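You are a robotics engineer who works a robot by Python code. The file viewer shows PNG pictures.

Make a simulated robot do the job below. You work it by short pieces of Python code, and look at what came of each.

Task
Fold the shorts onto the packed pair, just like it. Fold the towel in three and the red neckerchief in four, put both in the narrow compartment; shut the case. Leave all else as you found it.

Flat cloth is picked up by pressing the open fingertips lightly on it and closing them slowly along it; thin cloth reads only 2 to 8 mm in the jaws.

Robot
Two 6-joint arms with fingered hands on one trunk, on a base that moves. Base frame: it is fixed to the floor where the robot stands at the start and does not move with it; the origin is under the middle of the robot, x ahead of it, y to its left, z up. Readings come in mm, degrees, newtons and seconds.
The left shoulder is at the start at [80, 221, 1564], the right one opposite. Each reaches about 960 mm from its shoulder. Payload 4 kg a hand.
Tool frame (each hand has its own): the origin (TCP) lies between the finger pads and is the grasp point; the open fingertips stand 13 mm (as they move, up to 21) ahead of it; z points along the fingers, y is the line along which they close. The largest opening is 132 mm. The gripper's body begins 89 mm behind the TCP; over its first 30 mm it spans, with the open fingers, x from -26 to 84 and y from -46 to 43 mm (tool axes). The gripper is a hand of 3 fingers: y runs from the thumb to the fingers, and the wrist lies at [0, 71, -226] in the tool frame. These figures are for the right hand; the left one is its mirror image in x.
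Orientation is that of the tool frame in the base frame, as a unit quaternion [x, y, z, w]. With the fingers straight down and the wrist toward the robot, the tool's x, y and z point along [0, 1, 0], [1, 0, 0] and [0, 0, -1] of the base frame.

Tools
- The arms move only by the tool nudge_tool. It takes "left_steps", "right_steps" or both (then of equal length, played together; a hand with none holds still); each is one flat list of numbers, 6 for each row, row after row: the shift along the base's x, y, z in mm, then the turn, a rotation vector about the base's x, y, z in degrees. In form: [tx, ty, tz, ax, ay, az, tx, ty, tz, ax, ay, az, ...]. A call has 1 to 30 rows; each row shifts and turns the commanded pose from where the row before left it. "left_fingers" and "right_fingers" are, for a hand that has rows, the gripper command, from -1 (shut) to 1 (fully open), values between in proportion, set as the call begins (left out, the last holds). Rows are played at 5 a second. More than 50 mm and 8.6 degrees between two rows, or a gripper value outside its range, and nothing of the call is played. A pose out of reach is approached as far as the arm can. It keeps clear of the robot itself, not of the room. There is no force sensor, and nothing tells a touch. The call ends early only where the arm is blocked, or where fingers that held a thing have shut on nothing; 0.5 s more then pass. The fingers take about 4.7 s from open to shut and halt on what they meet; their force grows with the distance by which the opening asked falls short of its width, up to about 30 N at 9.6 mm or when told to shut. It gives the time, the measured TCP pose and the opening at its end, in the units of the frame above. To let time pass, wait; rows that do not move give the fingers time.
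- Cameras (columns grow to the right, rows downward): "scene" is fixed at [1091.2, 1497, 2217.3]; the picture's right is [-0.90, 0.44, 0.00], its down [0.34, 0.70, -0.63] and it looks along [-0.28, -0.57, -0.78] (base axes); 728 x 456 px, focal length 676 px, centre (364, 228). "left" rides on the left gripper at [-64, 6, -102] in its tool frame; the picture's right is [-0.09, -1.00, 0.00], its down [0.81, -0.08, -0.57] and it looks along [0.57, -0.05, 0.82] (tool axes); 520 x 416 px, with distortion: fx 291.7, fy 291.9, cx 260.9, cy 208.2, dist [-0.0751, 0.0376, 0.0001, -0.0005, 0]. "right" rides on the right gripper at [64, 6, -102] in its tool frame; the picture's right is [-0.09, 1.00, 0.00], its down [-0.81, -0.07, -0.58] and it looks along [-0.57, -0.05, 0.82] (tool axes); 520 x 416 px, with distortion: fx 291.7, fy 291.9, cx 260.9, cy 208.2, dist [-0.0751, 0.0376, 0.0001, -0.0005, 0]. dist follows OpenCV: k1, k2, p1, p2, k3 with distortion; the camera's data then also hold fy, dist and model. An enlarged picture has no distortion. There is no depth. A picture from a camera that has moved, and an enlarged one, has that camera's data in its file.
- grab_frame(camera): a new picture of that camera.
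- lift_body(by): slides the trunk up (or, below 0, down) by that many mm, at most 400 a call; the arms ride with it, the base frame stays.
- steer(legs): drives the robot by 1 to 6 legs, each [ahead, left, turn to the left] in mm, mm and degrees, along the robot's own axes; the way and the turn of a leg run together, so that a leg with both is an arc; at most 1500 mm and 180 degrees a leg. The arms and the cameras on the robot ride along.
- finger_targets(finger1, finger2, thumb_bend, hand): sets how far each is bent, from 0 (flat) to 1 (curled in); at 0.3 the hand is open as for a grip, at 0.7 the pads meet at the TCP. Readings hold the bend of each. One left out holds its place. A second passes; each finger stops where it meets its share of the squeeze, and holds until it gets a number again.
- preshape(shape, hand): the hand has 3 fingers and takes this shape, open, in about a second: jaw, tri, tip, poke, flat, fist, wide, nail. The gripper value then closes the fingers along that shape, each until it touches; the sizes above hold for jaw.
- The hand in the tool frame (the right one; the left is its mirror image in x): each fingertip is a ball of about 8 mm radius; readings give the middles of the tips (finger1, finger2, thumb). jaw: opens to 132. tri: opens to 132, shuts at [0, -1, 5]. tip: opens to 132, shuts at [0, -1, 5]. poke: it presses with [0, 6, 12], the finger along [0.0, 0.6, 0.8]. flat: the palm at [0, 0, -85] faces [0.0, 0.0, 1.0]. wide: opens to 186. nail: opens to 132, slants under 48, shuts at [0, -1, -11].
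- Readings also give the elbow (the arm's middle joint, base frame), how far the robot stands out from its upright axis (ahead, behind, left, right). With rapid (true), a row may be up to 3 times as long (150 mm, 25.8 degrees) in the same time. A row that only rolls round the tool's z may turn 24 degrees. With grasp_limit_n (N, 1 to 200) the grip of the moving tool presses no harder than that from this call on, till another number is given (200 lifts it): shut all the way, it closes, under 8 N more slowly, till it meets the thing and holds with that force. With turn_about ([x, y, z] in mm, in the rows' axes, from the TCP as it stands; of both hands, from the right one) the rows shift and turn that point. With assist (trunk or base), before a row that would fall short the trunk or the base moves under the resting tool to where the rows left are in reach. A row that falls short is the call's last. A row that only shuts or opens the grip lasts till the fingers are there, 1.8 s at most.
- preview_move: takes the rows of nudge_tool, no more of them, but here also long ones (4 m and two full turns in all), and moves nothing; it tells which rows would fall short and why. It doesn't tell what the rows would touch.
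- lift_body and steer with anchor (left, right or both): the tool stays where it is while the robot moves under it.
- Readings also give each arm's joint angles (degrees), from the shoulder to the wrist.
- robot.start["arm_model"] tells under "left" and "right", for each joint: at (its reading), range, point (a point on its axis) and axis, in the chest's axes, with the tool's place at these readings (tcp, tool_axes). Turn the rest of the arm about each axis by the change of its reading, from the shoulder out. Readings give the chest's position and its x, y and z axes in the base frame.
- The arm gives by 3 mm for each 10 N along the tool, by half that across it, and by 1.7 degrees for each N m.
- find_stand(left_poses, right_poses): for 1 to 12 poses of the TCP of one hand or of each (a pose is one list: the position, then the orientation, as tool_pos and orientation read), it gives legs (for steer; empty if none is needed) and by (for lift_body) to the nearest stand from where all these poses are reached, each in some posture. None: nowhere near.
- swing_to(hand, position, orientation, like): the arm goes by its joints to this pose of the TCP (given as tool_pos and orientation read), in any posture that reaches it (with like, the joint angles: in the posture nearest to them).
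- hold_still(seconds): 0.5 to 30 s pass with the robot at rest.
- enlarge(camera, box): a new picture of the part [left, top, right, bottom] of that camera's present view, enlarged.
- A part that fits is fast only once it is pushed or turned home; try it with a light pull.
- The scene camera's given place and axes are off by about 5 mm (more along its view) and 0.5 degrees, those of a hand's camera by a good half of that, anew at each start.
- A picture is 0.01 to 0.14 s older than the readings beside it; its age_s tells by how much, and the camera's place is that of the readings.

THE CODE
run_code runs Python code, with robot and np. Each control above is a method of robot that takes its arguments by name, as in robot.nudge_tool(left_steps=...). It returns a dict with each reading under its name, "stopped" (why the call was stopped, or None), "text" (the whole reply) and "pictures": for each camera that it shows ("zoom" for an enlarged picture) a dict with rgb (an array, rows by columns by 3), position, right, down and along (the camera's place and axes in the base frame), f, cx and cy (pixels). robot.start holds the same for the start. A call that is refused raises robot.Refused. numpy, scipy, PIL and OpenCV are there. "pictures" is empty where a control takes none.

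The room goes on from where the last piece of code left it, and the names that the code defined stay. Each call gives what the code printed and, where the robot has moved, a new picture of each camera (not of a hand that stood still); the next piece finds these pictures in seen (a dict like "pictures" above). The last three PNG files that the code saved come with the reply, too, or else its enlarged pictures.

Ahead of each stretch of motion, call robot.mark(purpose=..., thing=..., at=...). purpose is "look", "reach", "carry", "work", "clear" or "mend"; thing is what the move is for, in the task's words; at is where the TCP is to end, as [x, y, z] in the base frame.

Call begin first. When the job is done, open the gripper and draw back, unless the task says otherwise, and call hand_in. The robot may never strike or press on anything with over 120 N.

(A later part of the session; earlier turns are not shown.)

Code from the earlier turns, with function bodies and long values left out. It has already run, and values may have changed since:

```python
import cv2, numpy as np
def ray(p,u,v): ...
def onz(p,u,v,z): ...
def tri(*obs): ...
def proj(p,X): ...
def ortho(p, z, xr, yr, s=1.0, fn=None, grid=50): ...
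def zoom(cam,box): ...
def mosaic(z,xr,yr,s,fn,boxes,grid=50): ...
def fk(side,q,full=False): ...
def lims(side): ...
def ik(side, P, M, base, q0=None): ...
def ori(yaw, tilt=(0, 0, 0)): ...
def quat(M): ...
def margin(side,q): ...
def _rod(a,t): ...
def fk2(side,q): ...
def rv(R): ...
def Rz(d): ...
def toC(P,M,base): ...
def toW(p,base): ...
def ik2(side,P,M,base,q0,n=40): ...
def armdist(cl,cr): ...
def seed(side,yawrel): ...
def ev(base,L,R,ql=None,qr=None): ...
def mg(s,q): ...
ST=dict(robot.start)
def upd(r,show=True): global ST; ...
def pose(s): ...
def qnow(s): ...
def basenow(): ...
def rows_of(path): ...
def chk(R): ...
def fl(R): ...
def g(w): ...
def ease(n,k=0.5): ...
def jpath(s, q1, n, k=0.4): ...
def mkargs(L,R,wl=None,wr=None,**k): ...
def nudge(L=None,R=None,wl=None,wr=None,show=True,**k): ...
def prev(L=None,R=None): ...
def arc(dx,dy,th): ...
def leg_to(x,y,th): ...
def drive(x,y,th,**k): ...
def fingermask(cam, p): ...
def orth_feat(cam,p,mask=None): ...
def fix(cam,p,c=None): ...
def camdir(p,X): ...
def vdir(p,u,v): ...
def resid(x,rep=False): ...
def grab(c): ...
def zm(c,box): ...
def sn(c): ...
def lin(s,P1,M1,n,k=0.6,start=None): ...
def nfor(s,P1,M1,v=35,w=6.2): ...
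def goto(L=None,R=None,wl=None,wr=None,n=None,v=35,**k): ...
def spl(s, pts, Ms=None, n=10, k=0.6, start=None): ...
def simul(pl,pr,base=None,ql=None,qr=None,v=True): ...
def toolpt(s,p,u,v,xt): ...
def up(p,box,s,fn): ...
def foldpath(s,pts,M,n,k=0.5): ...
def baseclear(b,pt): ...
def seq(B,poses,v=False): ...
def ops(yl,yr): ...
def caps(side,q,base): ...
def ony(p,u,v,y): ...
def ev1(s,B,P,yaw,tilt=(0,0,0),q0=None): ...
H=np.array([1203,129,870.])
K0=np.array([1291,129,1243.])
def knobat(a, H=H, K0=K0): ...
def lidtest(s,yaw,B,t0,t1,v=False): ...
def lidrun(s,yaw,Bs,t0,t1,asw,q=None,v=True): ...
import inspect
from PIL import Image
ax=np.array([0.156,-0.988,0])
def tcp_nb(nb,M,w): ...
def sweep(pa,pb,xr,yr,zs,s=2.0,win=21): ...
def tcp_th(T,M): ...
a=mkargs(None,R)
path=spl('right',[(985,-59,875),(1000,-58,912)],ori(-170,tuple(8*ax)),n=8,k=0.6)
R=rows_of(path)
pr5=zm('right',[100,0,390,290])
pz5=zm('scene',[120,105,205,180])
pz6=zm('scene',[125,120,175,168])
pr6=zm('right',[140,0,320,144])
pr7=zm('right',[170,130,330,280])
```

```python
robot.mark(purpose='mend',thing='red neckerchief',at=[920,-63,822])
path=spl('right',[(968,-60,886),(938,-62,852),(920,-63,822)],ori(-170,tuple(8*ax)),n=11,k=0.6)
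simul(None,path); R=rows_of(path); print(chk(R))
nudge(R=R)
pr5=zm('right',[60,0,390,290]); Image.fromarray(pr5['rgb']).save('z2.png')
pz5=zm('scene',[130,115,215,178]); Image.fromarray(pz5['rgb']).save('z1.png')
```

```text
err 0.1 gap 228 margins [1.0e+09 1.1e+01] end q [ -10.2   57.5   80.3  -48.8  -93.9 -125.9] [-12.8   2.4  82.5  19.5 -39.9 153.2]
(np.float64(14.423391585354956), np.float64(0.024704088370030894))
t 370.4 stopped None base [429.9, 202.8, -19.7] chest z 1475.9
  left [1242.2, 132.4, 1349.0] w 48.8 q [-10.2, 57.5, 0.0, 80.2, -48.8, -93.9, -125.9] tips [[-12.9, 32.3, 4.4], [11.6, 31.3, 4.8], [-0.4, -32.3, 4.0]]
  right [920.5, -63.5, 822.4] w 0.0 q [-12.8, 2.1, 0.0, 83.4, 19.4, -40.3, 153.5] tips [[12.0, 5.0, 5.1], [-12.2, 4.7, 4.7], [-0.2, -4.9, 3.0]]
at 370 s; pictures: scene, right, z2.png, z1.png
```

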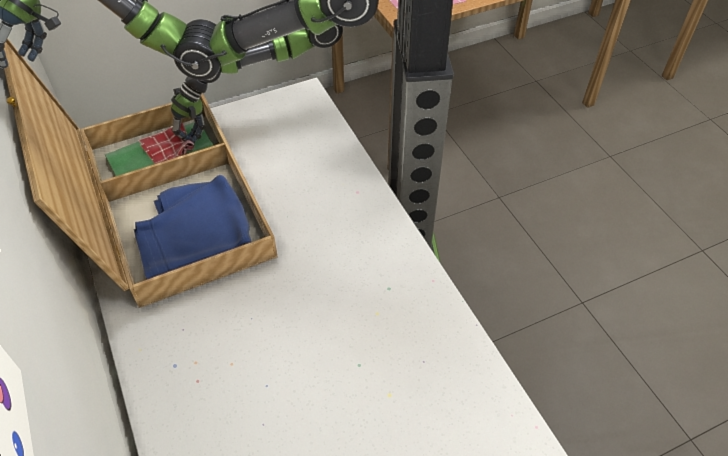

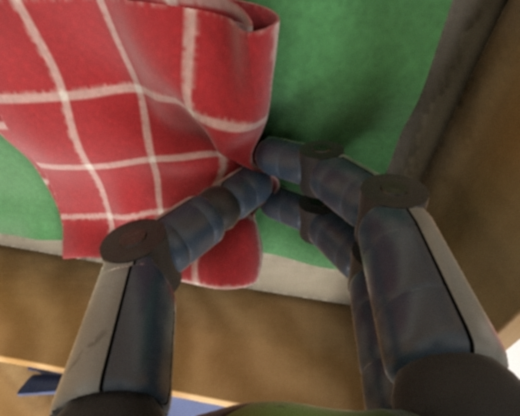

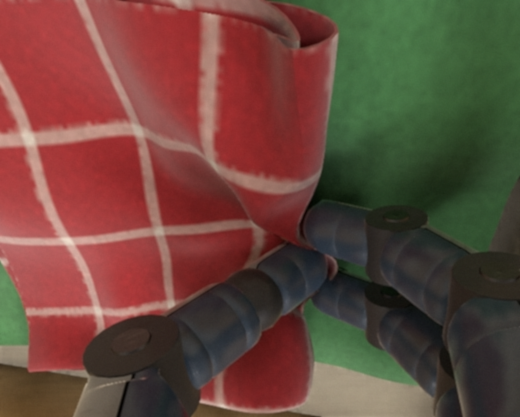

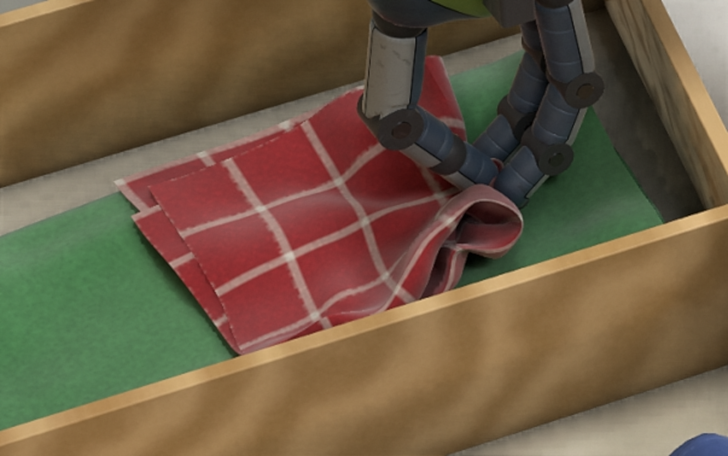

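```python
robot.mark(purpose='clear',thing='red neckerchief',at=[935,-62,915])
R=np.array([[-1,0,0,0,0,0],[-2,0,0,0,0,0],[-2,0,0,0,0,0],[-1,0,1,0,0,0],[0,0,3,0,0,0],[1,0,8,0,0,0],[3,0,14,0,0,0],[4,0,20,0,0,0],[5,0,22,0,0,0],[4,0,16,0,0,0],[2,0,8,0,0,0]],float)
nudge(R=R,wr=26)
pr5=zm('right',[60,0,390,290]); Image.fromarray(pr5['rgb']).save('z2.png')
pz5=zm('scene',[130,115,215,178]); Image.fromarray(pz5['rgb']).save('z1.png')
```

```text
t 373.9 stopped None base [429.9, 202.8, -19.7] chest z 1475.9
  left [1242.3, 132.4, 1349.0] w 48.8 q [-10.2, 57.5, 0.0, 80.2, -48.8, -93.9, -125.9] tips [[-12.9, 32.3, 4.4], [11.6, 31.3, 4.8], [-0.4, -32.3, 4.0]]
  right [933.1, -63.3, 913.7] w 26.3 q [-13.1, 3.1, 0.0, 97.4, 15.1, -54.7, 159.8] tips [[11.7, 21.2, 5.1], [-11.4, 21.1, 5.2], [1.5, -21.9, 3.9]]
at 374 s; pictures: scene, right, z2.png, z1.png
```

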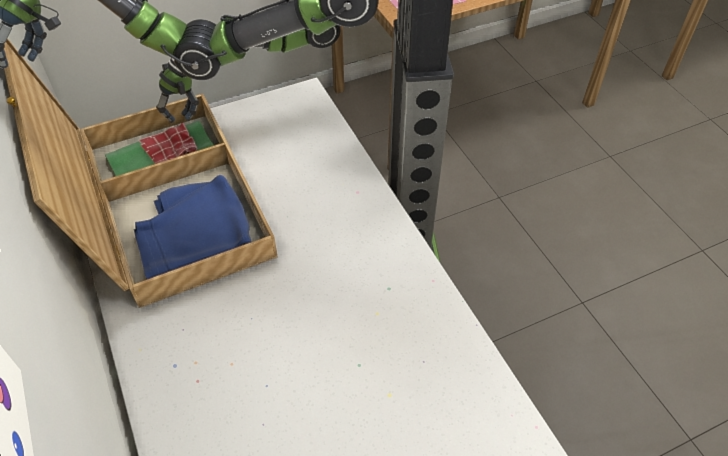

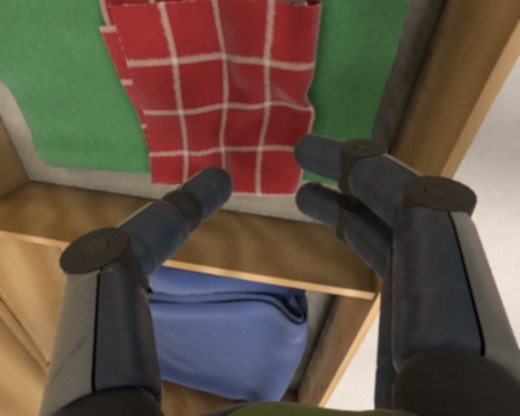

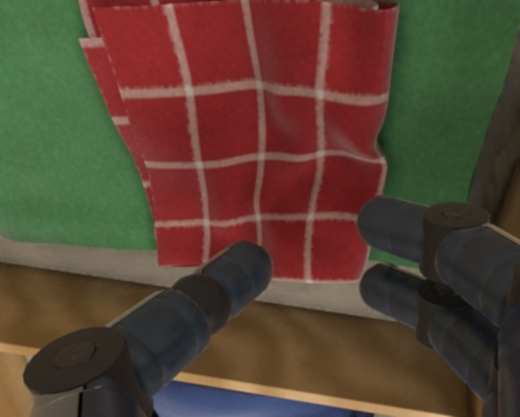

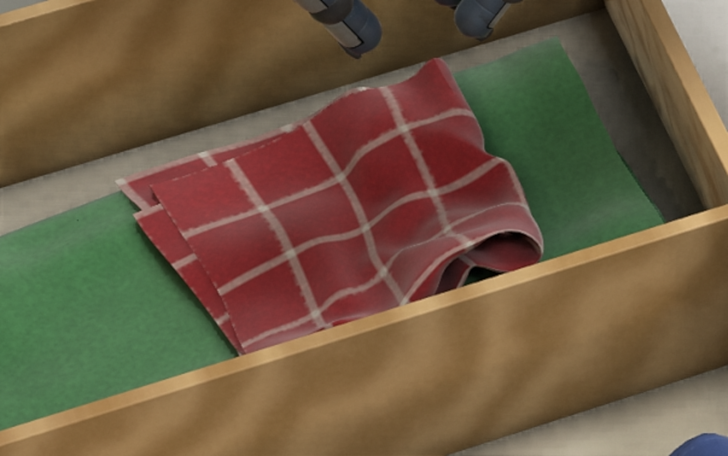

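```python
for a,b in [((150,186),(93,8)),((229,161),(166,5)),((306,122),(245,2)),((385,88),(326,3)),((440,57),(397,5)),((262,208),(188,91)),((339,177),(257,88)),((404,128),(319,94)),((473,113),(387,99)),((291,254),(197,164)),((365,226),(261,157)),((435,193),(321,153)),((498,160),(383,160)),((317,312),(206,223)),((385,272),(259,217)),((448,232),(312,215)),((181,235),(123,94)),((217,292),(147,164)),((133,217),(80,41)),((470,246),(309,281))]:
    X,e=tri((pz5,*a),(pr5,*b)); print(a,b,X.round(),e)
```

```text
(150, 186) (93, 8) [1048. -117.  815.] [0.8, 0.8]
(229, 161) (166, 5) [1016. -121.  812.] [1.4, 1.4]
(306, 122) (245, 2) [ 980. -125.  816.] [0.8, 0.8]
(385, 88) (326, 3) [ 946. -128.  820.] [1.6, 1.6]
(440, 57) (397, 5) [ 920. -130.  825.] [0.5, 0.5]
(262, 208) (188, 91) [1010.  -88.  811.] [0.9, 0.9]
(339, 177) (257, 88) [976. -93. 811.] [0.9, 0.9]
(404, 128) (319, 94) [946. -96. 823.] [1.2, 1.2]
(473, 113) (387, 99) [917. -97. 820.] [0.8, 0.8]
(291, 254) (197, 164) [1007.  -55.  814.] [1.5, 1.5]
(365, 226) (261, 157) [975. -61. 810.] [0.9, 0.9]
(435, 193) (321, 153) [943. -67. 810.] [1.2, 1.2]
(498, 160) (383, 160) [914. -69. 815.] [0.0, 0.0]
(317, 312) (206, 223) [1006.  -20.  811.] [1.2, 1.2]
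(385, 272) (259, 217) [975. -29. 812.] [0.9, 0.9]
(448, 232) (312, 215) [945. -36. 816.] [0.6, 0.6]
(181, 235) (123, 94) [1043.  -84.  813.] [0.1, 0.1]
(217, 292) (147, 164) [1038.  -50.  809.] [0.1, 0.1]
(133, 217) (80, 41) [1059. -104.  813.] [0.7, 0.7]
(470, 246) (309, 281) [942.  -5. 834.] [0.9, 0.9]
at 374 s; pictures: none, as the robot has not moved
```

```python
kl=zm('left',[215,85,295,149]); Image.fromarray(kl['rgb']).save('z1.png')
ks=zm('scene',[0,85,48,115]); Image.fromarray(ks['rgb']).save('z2.png')
kl2=zm('left',[0,0,380,304]); Image.fromarray(kl2['rgb']).save('z3.png')
print(H,K0)
```

```text
[1203.  129.  870.] [1291.  129. 1243.]
at 374 s; pictures: z1.png, z2.png, z3.png
```

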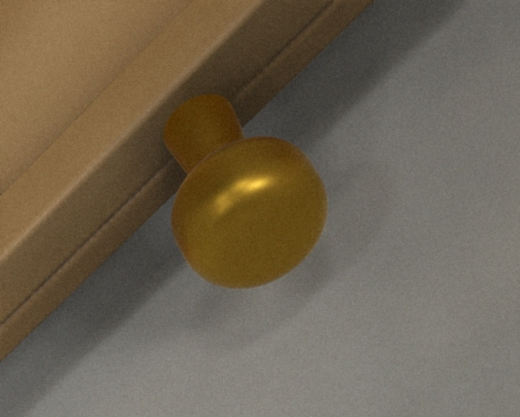

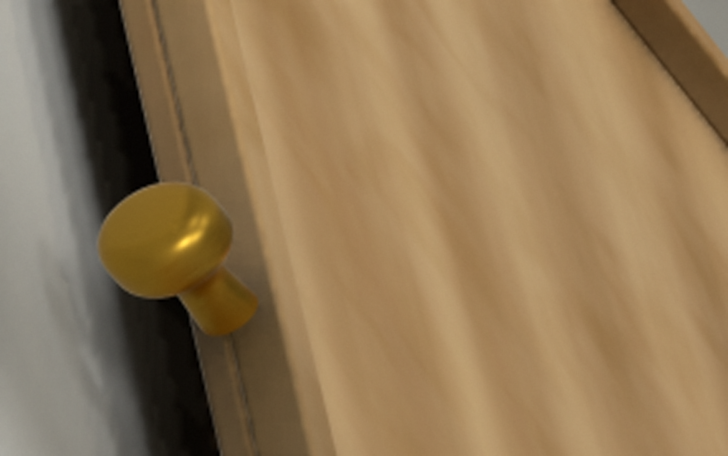

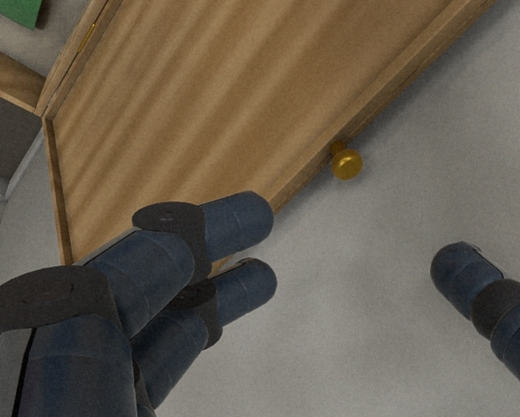

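```python
Kh,e=tri((kl,249,212),(ks,165,240)); print('head',Kh.round(1),e)
Kb,e=tri((kl,198,125),(ks,226,308)); print('foot',Kb.round(1),e)
print('dia',155/kl['f']*np.linalg.norm(Kh-kl['position']),135/ks['f']*np.linalg.norm(Kh-ks['position']), 'len',np.linalg.norm(Kh-Kb))
hl=zm('left',[20,0,120,100]); Image.fromarray(hl['rgb']).save('z1.png')
hs=zm('scene',[68,120,118,180]); Image.fromarray(hs['rgb']).save('z2.png')
hs2=zm('scene',[100,240,160,310]); Image.fromarray(hs2['rgb']).save('z3.png')
```

```text
head [1292.2  124.8 1241.7] [0.8, 0.8]
foot [1289.   124.8 1227.6] [0.5, 0.5]
dia 18.855342088790927 22.319538344472896 len 14.499371905437203
at 374 s; pictures: z1.png, z2.png, z3.png
```

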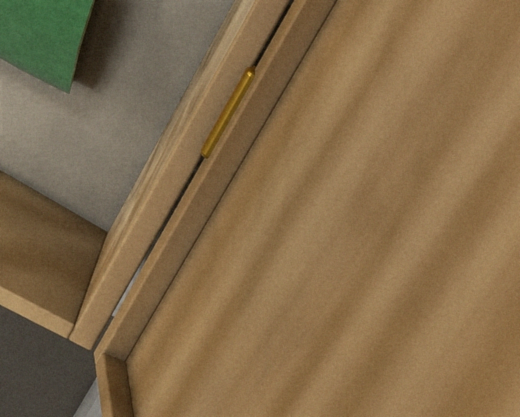

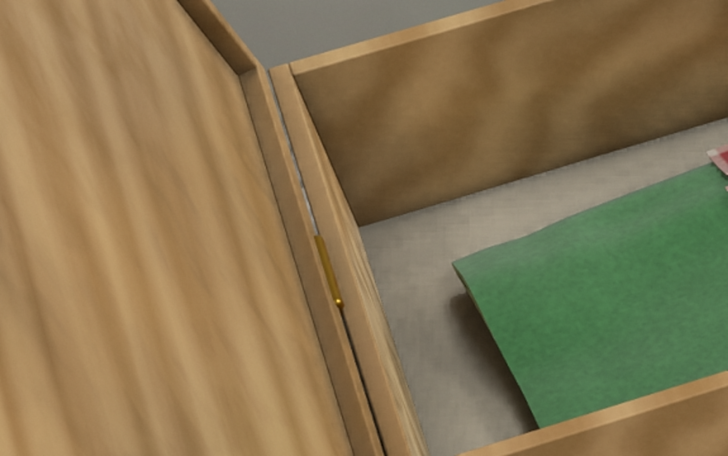

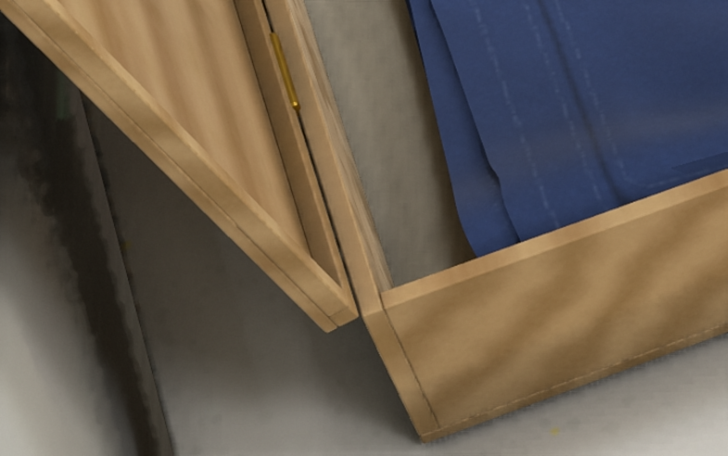

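```python
h1,e=tri((hl,251,72),(hs,339,302)); print('hinge end',h1.round(1),e)
h2,e=tri((hl,205,155),(hs,319,239)); print('hinge end2',h2.round(1),e)
c1,e=tri((hl,87,351),(hs,271,68)); print('case corner',c1.round(1),e)
c2,e=tri((hl,104,231),(hs,358,225)); print('floor corner',c2.round(1),e)
for z in (868,870,872):
    print(z,onz(hs2,296,105,z).round(1),onz(hs2,276,36,z).round(1),onz(hs2,362,316,z).round(1),onz(hs,339,302,z).round(1),onz(hs,271,68,z).round(1))
# lid corners from scene
k_a=zm('scene',[20,185,68,215]); k_b=zm('scene',[0,30,48,60]); 
Image.fromarray(k_a['rgb']).save('z1.png');Image.fromarray(k_b['rgb']).save('z2.png')
for uv in [(358,316),(333,332)]: print(ony(hs2,*uv,437).round(1))
```

```text
hinge end [1203.1  -41.3  869.7] [0.7, 0.7]
hinge end2 [1203.5  -80.7  867.2] [0.7, 0.7]
case corner [1201.8 -187.5  863.5] [0.7, 0.7]
floor corner [1193.9 -176.5  786.2] [0.1, 0.1]
868 [1203.4  328.9  868. ] [1202.8  292.3  868. ] [1203.4  436.   868. ] [1202.6  -43.2  868. ] [1200.7 -181.8  868. ]
870 [1203.2  330.6  870. ] [1202.6  294.1  870. ] [1203.2  437.6  870. ] [1202.4  -40.9  870. ] [1200.6 -179.4  870. ]
872 [1203.   332.3  872. ] [1202.5  295.9  872. ] [1203.   439.2  872. ] [1202.3  -38.6  872. ] [1200.4 -176.9  872. ]
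[1204.5  437.   870. ]
[1214.8  437.   866.1]
at 374 s; pictures: z1.png, z2.png
```

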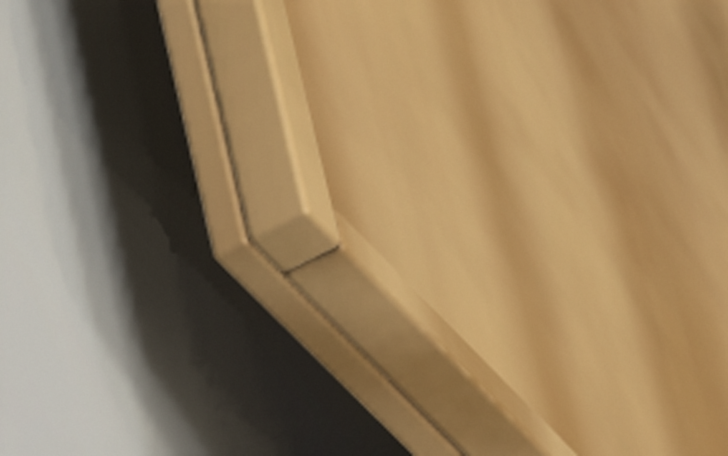

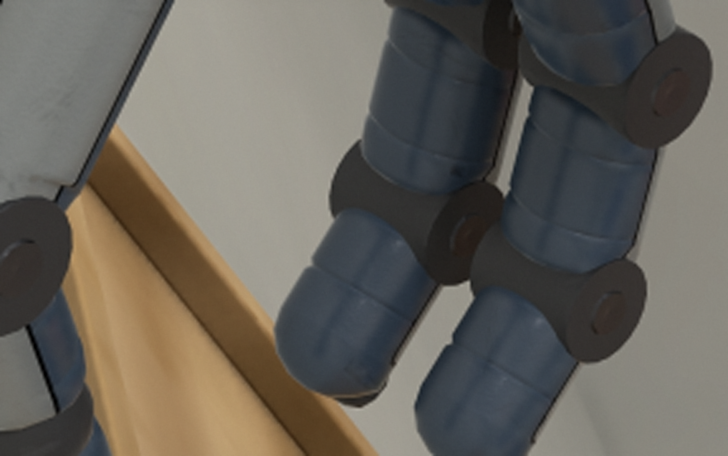

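```python
print('lid corner in',ony(k_a,306,213,437).round(1),'out',ony(k_a,214,257,437).round(1))
wl_=zm('left',[0,80,100,200]); Image.fromarray(wl_['rgb']).save('z1.png')
ws=zm('scene',[0,0,200,130]); Image.fromarray(ws['rgb']).save('z2.png')
ws2=zm('scene',[0,280,200,456]); Image.fromarray(ws2['rgb']).save('z3.png')
```

```text
lid corner in [1281.9  437.  1229.9] out [1294.2  437.  1227.3]
at 374 s; pictures: z1.png, z2.png, z3.png
```

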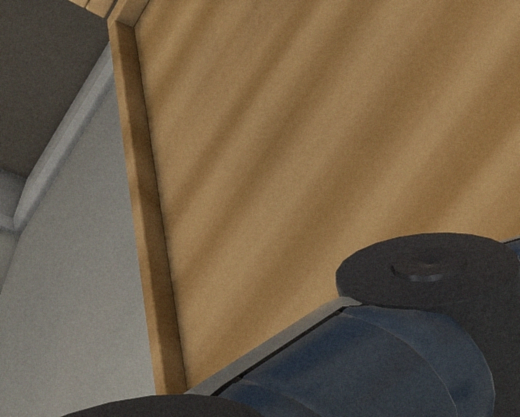

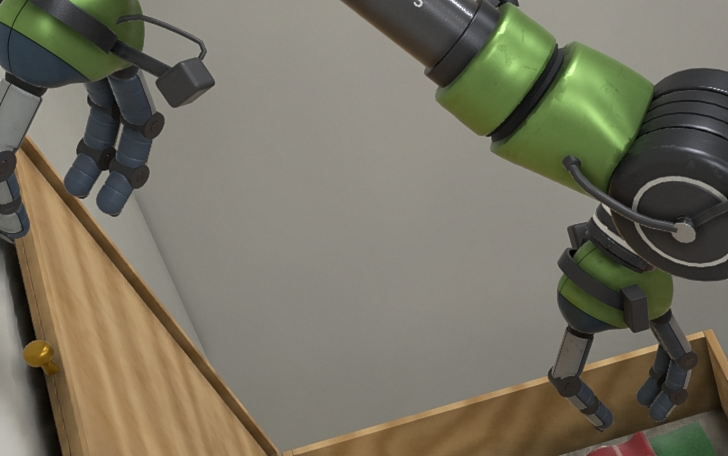

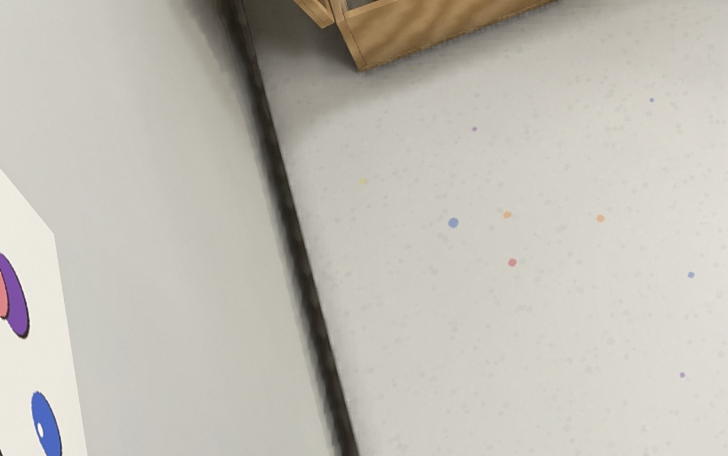

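```python
def hline(p,u,v):
    o,d=ray(p,u,v);return o[:2],d[:2]/np.linalg.norm(d[:2])
for a in [(137,200),(208,365)]:
  for b in [(18,232),(2,285)]:
    o1,d1_=hline(ws,*a);o2,d2_=hline(wl_,*b);t=np.linalg.solve(np.c_[d1_,-d2_],o2-o1);print((o1+t[0]*d1_).round())
for uv in [(28,172),(65,95),(103,24)]: print('skirt foot',onz(wl_,*uv,0).round())
for uv in [(20,228),(60,147),(110,48)]: print('skirt top',onz(wl_,*uv,80).round(),onz(wl_,*uv,100).round())
for uv in [(243,0),(300,225),(359,455)]: print('table back',onz(ws2,*uv,779.5).round())
```

```text
[ 1294. -1059.]
[ 1289. -1001.]
[ 1305. -1161.]
[ 1299. -1096.]
skirt foot [ 1281. -1034.     0.]
skirt foot [1275. -886.   -0.]
skirt foot [1273. -758.    0.]
skirt top [ 1295. -1065.    80.] [ 1293. -1046.   100.]
skirt top [1289. -906.   80.] [1287. -890.  100.]
skirt top [1283. -732.   80.] [1281. -719.  100.]
table back [1288.  300.  780.]
table back [1292.  572.  780.]
table back [1295.  804.  780.]
at 374 s; pictures: none, as the robot has not moved
```

```python
H=np.array([1203.,124.8,869.5]); K0=Kh.copy()
kn=lambda a:knobat(a,H,K0)
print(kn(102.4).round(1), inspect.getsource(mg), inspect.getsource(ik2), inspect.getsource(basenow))
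B=basenow(); print(B)
q0=qnow('left')
for yaw in (-100,-110,-120,-130,-140):
    q=q0.copy(); out=[]
    for a,t in [(0,22),(20,28),(40,36),(60,46),(80,56),(92,61),(102.4,65)]:
        q,e=ik2('left',kn(a),ori(yaw,(0,-t,0)),B,q); out.append((a,round(e,1),round(mg('left',q)),q.round().tolist()))
    print(yaw); [print('   ',o) for o in out]
```

```text
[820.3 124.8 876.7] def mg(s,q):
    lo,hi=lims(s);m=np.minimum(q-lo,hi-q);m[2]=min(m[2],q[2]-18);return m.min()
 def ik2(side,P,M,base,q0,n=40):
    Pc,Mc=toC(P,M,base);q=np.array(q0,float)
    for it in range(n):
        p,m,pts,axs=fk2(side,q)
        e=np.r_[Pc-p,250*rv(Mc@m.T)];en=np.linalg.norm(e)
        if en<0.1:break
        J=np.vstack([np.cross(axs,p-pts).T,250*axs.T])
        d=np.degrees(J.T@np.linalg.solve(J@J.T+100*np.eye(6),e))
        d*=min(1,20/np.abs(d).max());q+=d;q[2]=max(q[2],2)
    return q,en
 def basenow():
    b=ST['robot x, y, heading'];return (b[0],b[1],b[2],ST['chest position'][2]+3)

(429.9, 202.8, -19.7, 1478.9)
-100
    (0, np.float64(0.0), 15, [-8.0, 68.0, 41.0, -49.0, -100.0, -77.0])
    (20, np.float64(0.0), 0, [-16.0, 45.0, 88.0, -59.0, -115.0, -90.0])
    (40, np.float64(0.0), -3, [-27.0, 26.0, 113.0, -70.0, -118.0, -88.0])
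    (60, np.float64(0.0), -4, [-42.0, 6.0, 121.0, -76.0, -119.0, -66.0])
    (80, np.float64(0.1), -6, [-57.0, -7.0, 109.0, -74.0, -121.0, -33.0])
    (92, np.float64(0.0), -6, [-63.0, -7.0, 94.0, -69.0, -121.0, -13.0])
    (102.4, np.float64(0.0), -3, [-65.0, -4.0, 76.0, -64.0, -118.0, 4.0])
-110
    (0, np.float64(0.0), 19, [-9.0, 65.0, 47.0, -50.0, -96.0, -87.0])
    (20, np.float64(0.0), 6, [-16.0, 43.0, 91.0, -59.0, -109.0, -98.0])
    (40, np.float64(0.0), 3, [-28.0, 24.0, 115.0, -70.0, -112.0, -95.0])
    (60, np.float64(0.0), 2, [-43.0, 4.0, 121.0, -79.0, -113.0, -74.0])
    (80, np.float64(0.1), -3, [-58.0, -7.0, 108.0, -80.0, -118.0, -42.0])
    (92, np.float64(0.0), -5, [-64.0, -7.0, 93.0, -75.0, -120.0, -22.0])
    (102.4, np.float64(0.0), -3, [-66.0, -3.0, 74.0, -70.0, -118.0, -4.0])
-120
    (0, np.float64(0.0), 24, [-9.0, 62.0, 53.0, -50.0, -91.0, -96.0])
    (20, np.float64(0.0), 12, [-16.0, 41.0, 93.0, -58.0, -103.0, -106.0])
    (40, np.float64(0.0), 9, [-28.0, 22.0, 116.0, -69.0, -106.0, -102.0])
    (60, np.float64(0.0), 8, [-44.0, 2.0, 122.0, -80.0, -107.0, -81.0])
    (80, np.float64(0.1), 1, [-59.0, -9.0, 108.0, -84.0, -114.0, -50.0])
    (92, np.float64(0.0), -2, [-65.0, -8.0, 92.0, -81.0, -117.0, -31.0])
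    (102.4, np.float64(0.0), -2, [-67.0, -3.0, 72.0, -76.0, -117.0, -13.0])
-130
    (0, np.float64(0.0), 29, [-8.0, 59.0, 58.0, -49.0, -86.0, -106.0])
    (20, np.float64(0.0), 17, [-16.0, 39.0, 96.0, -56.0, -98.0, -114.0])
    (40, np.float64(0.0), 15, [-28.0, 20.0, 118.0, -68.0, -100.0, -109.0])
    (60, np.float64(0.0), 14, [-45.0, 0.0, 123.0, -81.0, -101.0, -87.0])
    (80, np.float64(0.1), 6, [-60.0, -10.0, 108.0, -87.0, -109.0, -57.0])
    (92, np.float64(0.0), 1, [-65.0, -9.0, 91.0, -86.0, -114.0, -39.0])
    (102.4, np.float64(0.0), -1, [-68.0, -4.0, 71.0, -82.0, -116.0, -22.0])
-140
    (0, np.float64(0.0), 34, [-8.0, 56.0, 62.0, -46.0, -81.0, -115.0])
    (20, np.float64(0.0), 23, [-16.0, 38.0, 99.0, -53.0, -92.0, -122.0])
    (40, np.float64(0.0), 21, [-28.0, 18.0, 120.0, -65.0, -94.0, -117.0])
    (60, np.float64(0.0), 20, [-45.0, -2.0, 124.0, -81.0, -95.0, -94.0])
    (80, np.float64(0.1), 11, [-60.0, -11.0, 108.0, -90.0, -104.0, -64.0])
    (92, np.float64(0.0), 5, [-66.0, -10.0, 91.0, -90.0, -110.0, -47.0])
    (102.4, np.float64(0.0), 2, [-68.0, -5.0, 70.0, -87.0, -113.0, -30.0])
at 374 s; pictures: none, as the robot has not moved
```

```python
off=np.array([0,1.8,3.5])
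def lidpose(a,yaws=(-112,-114,-122,-134,-141,-143),ts=(22,26,34,45,53,58)):
    from scipy.interpolate import PchipInterpolator as PI
    A=[0,15,35,60,85,103]
    M=ori(float(PI(A,yaws)(a)),(0,-float(PI(A,ts)(a)),0)); return kn(a)-M@off,M
q=qnow('left'); qr=qnow('right')
Pp=np.array([745,-340,1040.]);Mp=ori(-150,(0,-8,0))
pr_path=spl('right',[(915,-85,965),(840,-220,1025),Pp],Mp,n=14,k=0.7)
_,qr=simul(None,pr_path)
for a in (0,10,20,35,50,60,70,80,90,97,102.4):
    P,M=lidpose(a); q,e=ik2('left',P,M,B,q); p_,m_,pts,_=fk2('left',q)
    axis=(kn(a)-knobat(a,H,Kb));axis/=np.linalg.norm(axis)
    print(a,round(e,1),round(mg('left',q)),q.round(),'rel',round(np.degrees(np.arccos(-M[:,2]@axis))),'elbow',toW(pts[2],B).round(),'wrist',toW(pts[4],B).round(),'gap',round(armdist(caps('left',q,B),caps('right',qr,B))))
P0,M0_=lidpose(0); pre=P0-38*M0_[:,2]+[-2,0,0]
pl_path=lin('left',pre,M0_,14,k=0.7)
simul(pl_path,pr_path); print(chk(rows_of(pl_path)),chk(rows_of(pr_path)),pre)
full=pl_path+lin('left',P0,M0_,1,start=pl_path[-1])[1:]
cp=[pl_path[0],pl_path[-1]]+[lidpose(a) for a in (0,10,20,30,40,50,60,70,80,90,97,102.4)]
rp=[pr_path[0],pr_path[5],pr_path[-1]]+[pr_path[-1]]*(len(cp)-3)
r=robot.preview_move(left_steps=fl(rows_of(cp)),right_steps=fl(rows_of(rp))); print(r['text'][:900])
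```

```text
err 0.0 gap 234 margins [1.e+09 9.e+00] end q [ -10.2   57.5   80.2  -48.8  -93.9 -125.9] [  37.4    8.7  112.1   49.  -106.   112.2]
0 0.0 20 [ -8.  64.  49. -50. -95. -89.] rel 35 elbow [ 892.  216. 1346.] wrist [1183.   61. 1445.] gap 318
10 0.0 12 [ -12.   52.   74.  -54. -103.  -98.] rel 28 elbow [ 853.  217. 1277.] wrist [1107.   61. 1449.] gap 315
20 0.0 9 [ -16.   42.   92.  -59. -106. -103.] rel 21 elbow [ 808.  220. 1225.] wrist [1027.   62. 1439.] gap 312
35 0.0 10 [ -25.   27.  113.  -66. -105. -107.] rel 12 elbow [ 726.  241. 1159.] wrist [ 904.   66. 1395.] gap 302
50 0.0 14 [ -36.   10.  123.  -75. -101. -101.] rel 4 elbow [ 638.  298. 1114.] wrist [ 792.   72. 1322.] gap 247
60 0.0 16 [-44.  -0. 124. -80. -99. -91.] rel 2 elbow [ 597.  350. 1101.] wrist [ 729.   75. 1261.] gap 197
70 0.0 14 [ -52.   -7.  120.  -85. -101.  -80.] rel 9 elbow [ 578.  393. 1100.] wrist [ 679.   78. 1195.] gap 157
80 0.0 11 [ -59.  -11.  111.  -87. -104.  -69.] rel 15 elbow [ 574.  418. 1101.] wrist [ 640.   80. 1123.] gap 135
90 0.0 8 [ -64.  -12.   99.  -87. -107.  -56.] rel 23 elbow [ 577.  420. 1101.] wrist [ 613.   82. 1048.] gap 130
97 0.0 6 [ -66.  -10.   88.  -86. -109.  -47.] rel 28 elbow [ 579.  409. 1100.] wrist [602.  83. 994.] gap 145
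102.4 0.0 6 [ -67.   -7.   78.  -85. -109.  -40.] rel 32 elbow [ 580.  394. 1100.] wrist [597.  83. 952.] gap 165
err 0.1 gap 235 margins [15.  9.] end q [ -9.1  63.5  55.9 -51.1 -99.6 -94. ] [  37.4    8.7  112.1   49.  -106.   112.2]
(np.float64(7.3197730057538735), np.float64(2.532237139173902)) (np.float64(38.77505270806998), np.float64(1.932012906217073)) [1275.3  126.5 1280.5]
every row is in reach
left fingertips at the last pose, as now bent (base frame): [[804.0, 115.0, 849.0], [812.0, 96.0, 862.0], [834.0, 145.0, 900.0]]
right fingertips at the last pose, as now bent (base frame): [[734.0, -361.0, 1034.0], [722.0, -340.0, 1032.0], [765.0, -329.0, 1039.0]]
at 374 s; pictures: scene
```

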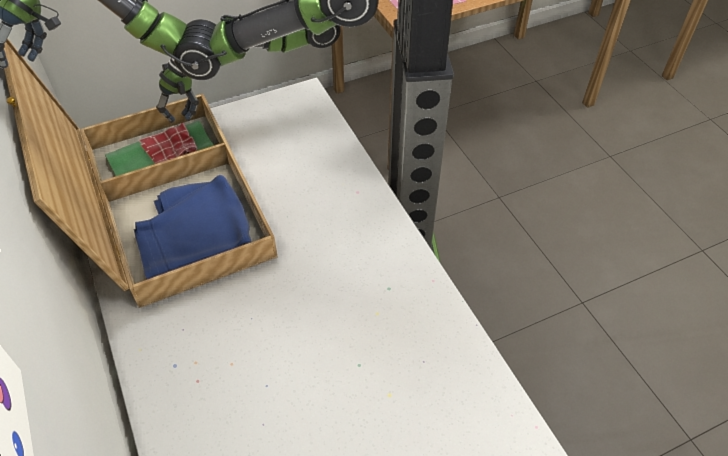

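```python
sz=zm('scene',[95,160,285,300]); Image.fromarray(sz['rgb']).save('z1.png')
sr=zm('right',[130,250,380,416]); Image.fromarray(sr['rgb']).save('z2.png')
```

```text
at 374 s; pictures: z1.png, z2.png
```

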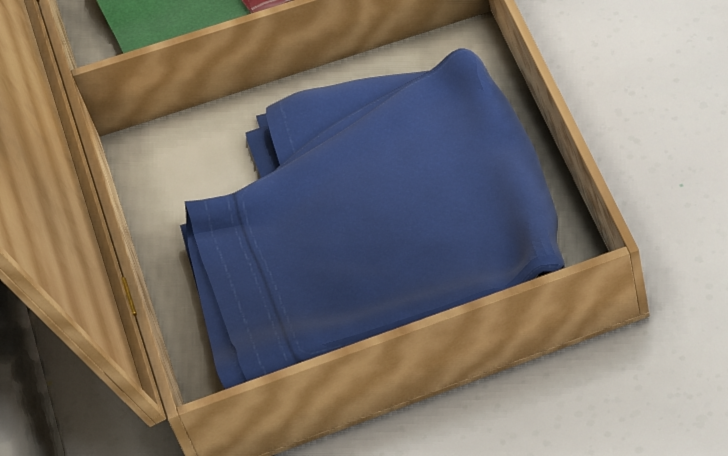

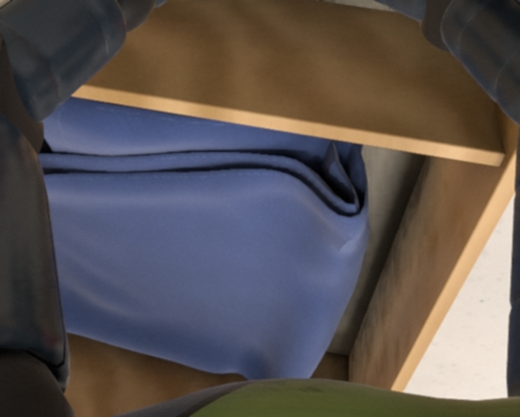

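```python
print('shorts fold corner',tri((sz,462,48),(sr,352,213)))
robot.mark(purpose='reach',thing='case lid knob',at=[float(v) for v in P0.round()])
nudge(L=rows_of(pl_path),R=rows_of(pr_path),wl=25,wr=70)
kl3=zm('left',[200,110,330,214]); Image.fromarray(kl3['rgb']).save('z1.png')
ks3=zm('scene',[0,60,80,115]); Image.fromarray(ks3['rgb']).save('z2.png')
```

```text
shorts fold corner (array([886.5, 141.2, 840. ]), [0.6, 0.6])
t 378.1 stopped None base [429.9, 202.8, -19.7] chest z 1475.9
  left [1275.4, 125.1, 1280.5] w 24.2 q [-9.2, 63.0, 0.0, 57.7, -51.4, -100.3, -94.7] tips [[-12.2, 20.0, 4.1], [11.7, 19.9, 4.8], [-0.3, -22.7, 3.3]]
  right [745.7, -340.3, 1041.0] w 70.3 q [37.4, 8.4, 0.0, 113.2, 49.0, -106.2, 112.6] tips [[12.2, 43.3, 5.3], [-11.1, 43.0, 6.5], [0.2, -44.3, 3.6]]
at 378 s; pictures: scene, right, left, z1.png, z2.png
```

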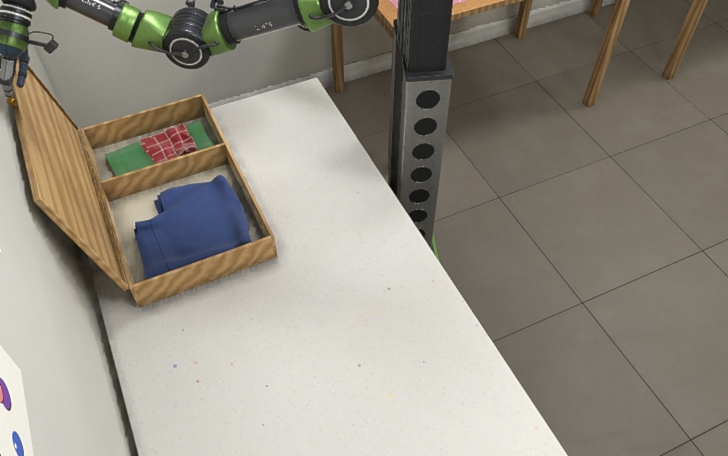

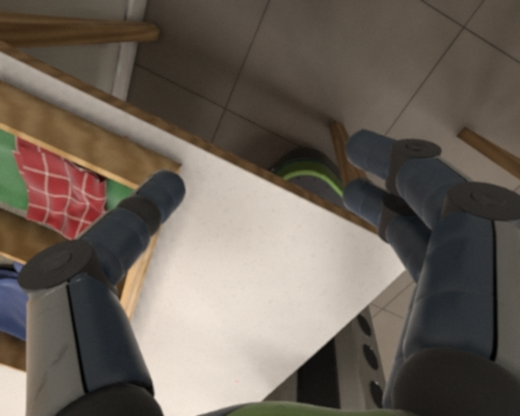

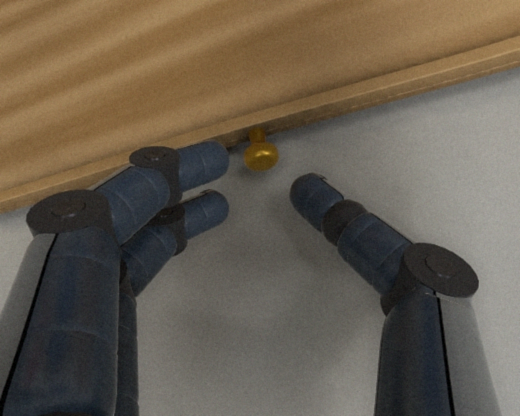

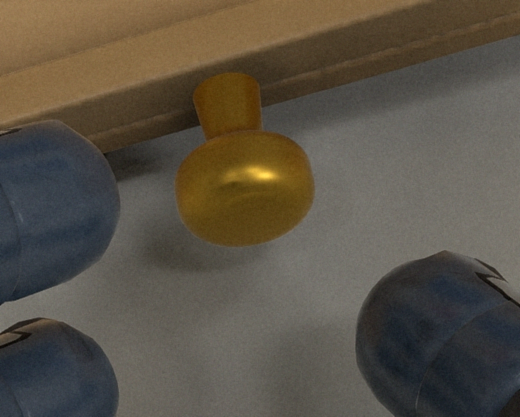

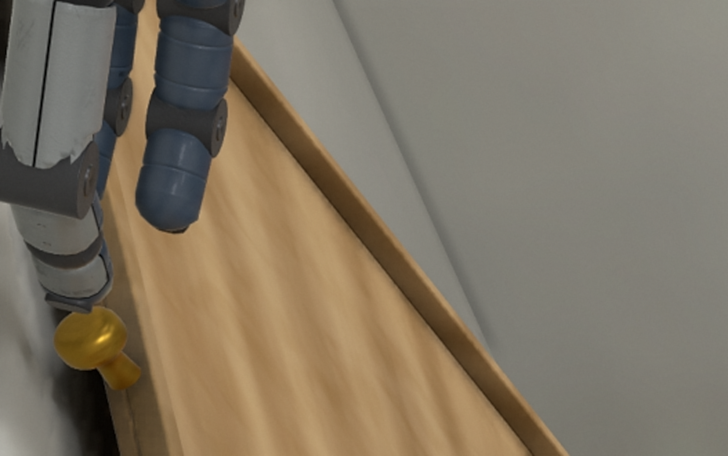

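```python
print(tri((kl3,245,188),(kl,249,212)),tri((kl3,245,188),(ks3,91,338)),tri((kl3,245,188),(kl,249,212),(ks,165,240)))
print('foot',tri((kl3,227,96),(kl,198,125)),tri((kl3,227,96),(ks,226,308)))
X=tri((kl3,245,188),(kl,249,212),(ks,165,240))[0]
print('dia',138/kl3['f']*np.linalg.norm(X-kl3['position']))
P,M=pose('left'); print('in tool',(M.T@(X-P)).round(1))
for t in ST['left_fingertips']:
    W=P+M@np.array(t); print(W.round(1),proj(kl3,W).round(),proj(ks3,W).round())
```

```text
(array([1290.6,  125.4, 1245. ]), [0.0, 0.0]) (array([1292. ,  125.5, 1242.5]), [1.0, 1.0]) (array([1292.3,  125.1, 1242.4]), [0.7, 0.5, 1.1])
foot (array([1286.7,  125.6, 1232. ]), [0.1, 0.1]) (array([1289. ,  125.4, 1228.3]), [0.8, 0.8])
dia 18.31781191724694
in tool [ 1.4 -0.4 41.7]
[1259.5  111.1 1269.7] [ 47. 205.] [167. 188.]
[1280.4  102.3 1277.3] [ 50. 401.] [ 68. 168.]
[1284.2  146.3 1280.5] [461. 345.] [ 70. 260.]
at 378 s; pictures: none, as the robot has not moved
```

```python
K0=np.array([1291.5,125.3,1243.0]); kn=lambda a:knobat(a,H,K0)
off=np.array([0,1.5,3.3])
P0,M0_=lidpose(0)
nudge(L=rows_of(lin('left',P0+[-1,0,0],M0_,6,k=0.9)))
a=mkargs(np.zeros((1,6)),None,grasp_limit_n=15); a['left_fingers']=-1
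upd(robot.nudge_tool(**a),True)
kl3=zm('left',[190,130,330,242]); Image.fromarray(kl3['rgb']).save('z1.png')
ks3=zm('scene',[0,75,64,118]); Image.fromarray(ks3['rgb']).save('z2.png')
```

```text
t 379.9 stopped None base [429.9, 202.8, -19.7] chest z 1476.0
  left [1287.9, 126.8, 1247.4] w 24.4 q [-8.5, 62.8, 0.0, 52.2, -50.4, -96.3, -90.7] tips [[-12.1, 21.3, 5.3], [11.7, 19.9, 4.8], [-0.3, -22.7, 3.3]]
  right [745.0, -340.2, 1041.1] w 70.3 q [37.4, 8.5, 0.0, 113.1, 49.0, -106.1, 112.6] tips [[12.2, 43.3, 5.3], [-11.1, 43.0, 6.5], [0.2, -44.3, 3.6]]
t 382.1 stopped None base [429.9, 202.8, -19.7] chest z 1475.9
  left [1287.1, 126.1, 1247.8] w 14.3 q [-8.4, 62.9, 0.0, 52.0, -50.0, -96.3, -91.0] tips [[-12.2, 18.2, 5.7], [11.3, 10.3, 4.0], [0.4, -15.1, 3.2]]
  right [745.1, -340.2, 1041.1] w 70.3 q [37.3, 8.5, 0.0, 113.1, 48.9, -106.1, 112.7] tips [[12.2, 43.3, 5.3], [-11.1, 43.0, 6.5], [0.2, -44.3, 3.6]]
at 382 s; pictures: scene, left, z1.png, z2.png
```

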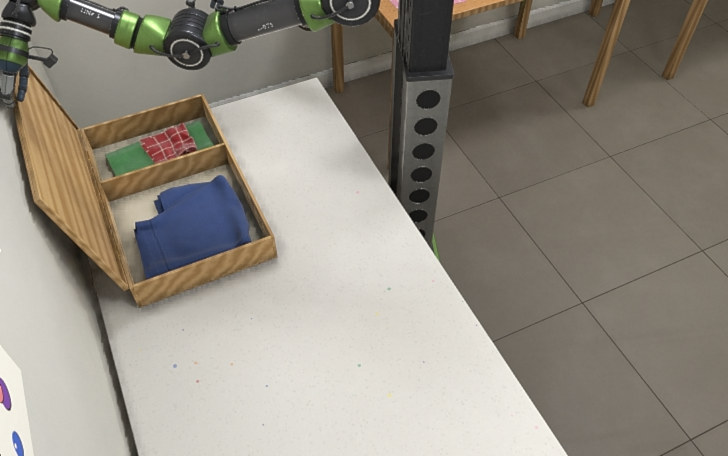

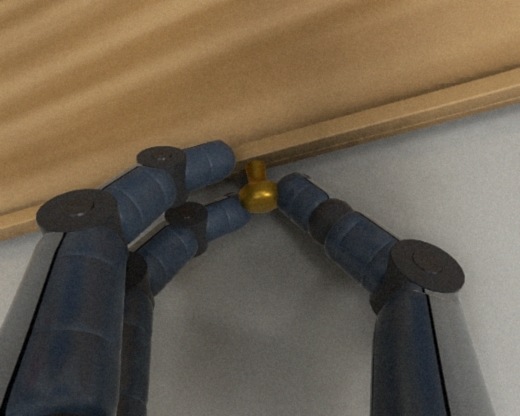

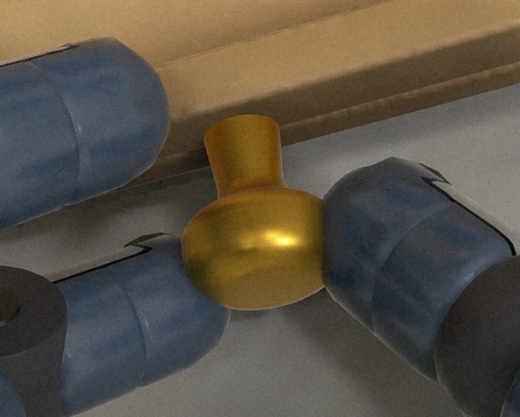

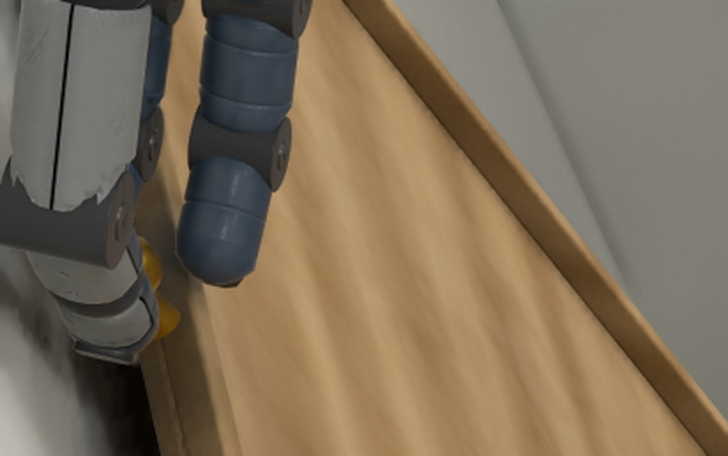

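```python
P,M=pose('left')
o,d=ray(kl3,255,247); 
for D in (18.3,19,20):
    X=o+d/np.linalg.norm(d)*(D*kl3['f']/146); print(D,X.round(1),(M.T@(X-P)).round(1))
X,e=tri((kl3,255,247),(kl,249,212)); print(X.round(1),(M.T@(X-P)).round(1),e)
X,e=tri((kl3,244,135),(kl,198,125)); print('foot',X.round(1),(M.T@(X-P)).round(1),e)
X,e=tri((kl3,244,135),(ks3,165,322)); print('foot',X.round(1),(M.T@(X-P)).round(1),e)
for t in ST['left_fingertips']:
    W=P+M@np.array(t); print(W.round(1),proj(kl3,W).round(),proj(ks3,W).round())
print(ST['left_bend'], P, lidpose(0)[0])
ks4=zm('scene',[6,88,38,110]); Image.fromarray(ks4['rgb']).save('z2.png')
```

```text
18.3 [1301.7  122.2 1236.3] [10.1  0.  16. ]
19 [1305.8  121.4 1233.3] [12.9 -0.2 20.4]
20 [1311.6  120.1 1229. ] [16.9 -0.6 26.5]
[1291.9  124.6 1243.5] [3.2 0.3 5.8] [0.3, 0.3]
foot [1287.3  125.5 1230.9] [-5.4  2.7 15.8] [0.1, 0.1]
foot [1288.   125.9 1228.6] [-5.7  2.5 18.1] [1.3, 1.3]
[1272.3  113.8 1235.9] [100. 110.] [215. 235.]
[1294.7  112.3 1246.6] [166. 306.] [ 81. 221.]
[1293.9  139.9 1247. ] [398. 247.] [102. 298.]
[0.64, 0.69, 0.65] [1287.1  126.1 1247.8] [1290.8  126.7 1246.3]
at 382 s; pictures: z2.png
```

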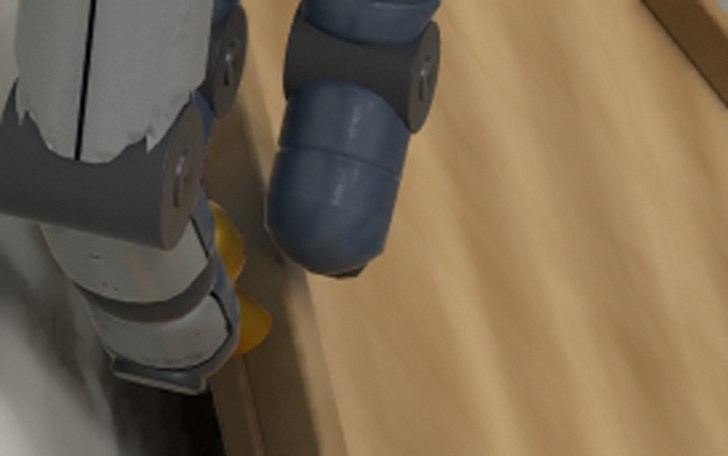

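```python
K0=np.array([1291.5,125.3,1243.0])
robot.mark(purpose='work',thing='case lid',at=[float(v) for v in lidpose(102.2)[0].round()])
A1=30*ease(13,0.7)
path=[lidpose(a) for a in A1]; R=rows_of(path); R[1:5,0]+=0.25; print(chk(R))
a=mkargs(R,None); 
upd(robot.nudge_tool(**a),True)
print('cmd',lidpose(30)[0].round(1))
kl3=zm('left',[190,130,330,242]); Image.fromarray(kl3['rgb']).save('z1.png')
```

```text
(np.float64(20.878841552469233), np.float64(1.5539297172276918))
t 385.3 stopped None base [429.9, 202.8, -19.7] chest z 1475.9
  left [1090.0, 127.8, 1242.5] w 11.7 q [-21.6, 31.6, 0.0, 108.6, -64.6, -106.1, -106.8] tips [[-11.1, 4.5, 1.3], [12.0, 11.1, 4.1], [0.7, -13.0, 3.2]]
  right [745.4, -340.0, 1041.1] w 70.3 q [37.3, 8.6, 0.0, 113.0, 48.9, -106.0, 112.6] tips [[12.2, 43.3, 5.3], [-11.1, 43.0, 6.5], [0.2, -44.3, 3.6]]
cmd [1091.8  126.6 1240.4]
at 385 s; pictures: scene, left, z1.png
```

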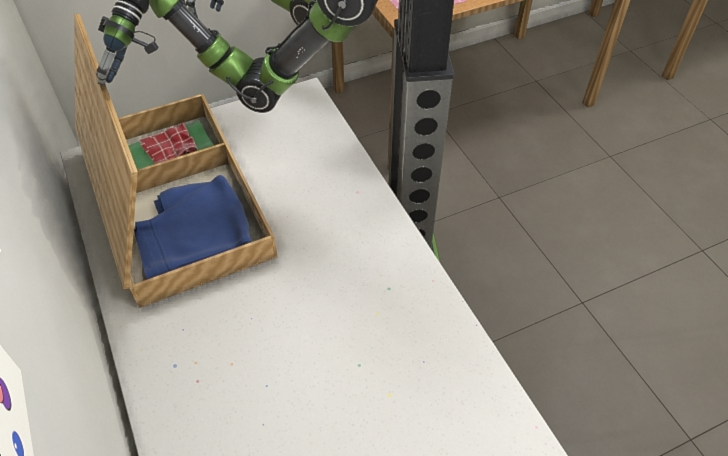

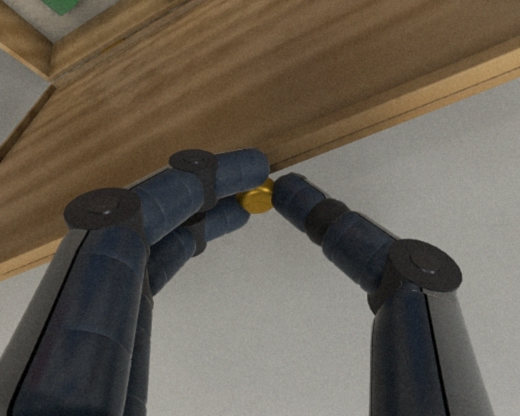

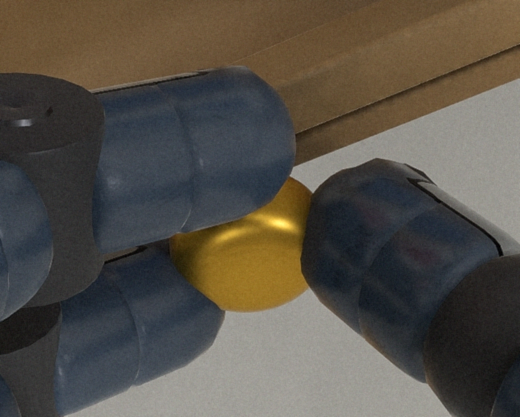

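```python
def lp2(a):
    P,M=lidpose(a,ts=(22,26,34,46,55,61))
    rad=(kn(a)-H);rad[1]=0;rad/=np.linalg.norm(rad)
    return P-rad*np.interp(a,[30,55],[0,3.5]),M
A2=30+48*ease(19,0.6)
path=[lp2(a) for a in A2]; R=rows_of(path); print(chk(R))
simul([lp2(a) for a in np.linspace(30,102.4,12)],None)
upd(robot.nudge_tool(**mkargs(R,None,grasp_limit_n=18)),True)
print('cmd',lp2(78)[0].round(1))
kl3=zm('left',[190,130,330,242]); Image.fromarray(kl3['rgb']).save('z1.png')
Kp=proj(robot.start['pictures']['scene'],kn(78)); ks3=zm('scene',[int(Kp[0]-32),int(Kp[1]-24),int(Kp[0]+32),int(Kp[1]+16)]); Image.fromarray(ks3['rgb']).save('z2.png')
```

```text
(np.float64(21.85939659902593), np.float64(2.317370348728379))
err 0.1 gap 131 margins [5.e+00 1.e+09] end q [ -67.5   -6.5   75.1  -86.4 -110.2  -36.9] [  37.3    8.6  113.    48.9 -106.   112.6]
t 389.7 stopped None base [429.9, 202.8, -19.7] chest z 1475.9
  left [852.5, 127.8, 1037.5] w 12.9 q [-58.9, -11.5, 0.0, 112.8, -88.4, -103.9, -69.0] tips [[-12.9, 8.5, 2.4], [12.3, 9.9, 3.3], [-0.6, -12.5, 2.2]]
  right [744.5, -340.3, 1041.4] w 70.3 q [37.2, 8.7, 0.0, 112.8, 48.8, -105.9, 112.6] tips [[12.2, 43.3, 5.3], [-11.1, 43.0, 6.5], [0.2, -44.3, 3.6]]
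cmd [ 857.3  126.3 1035.1]
at 390 s; pictures: scene, left, z1.png, z2.png
```

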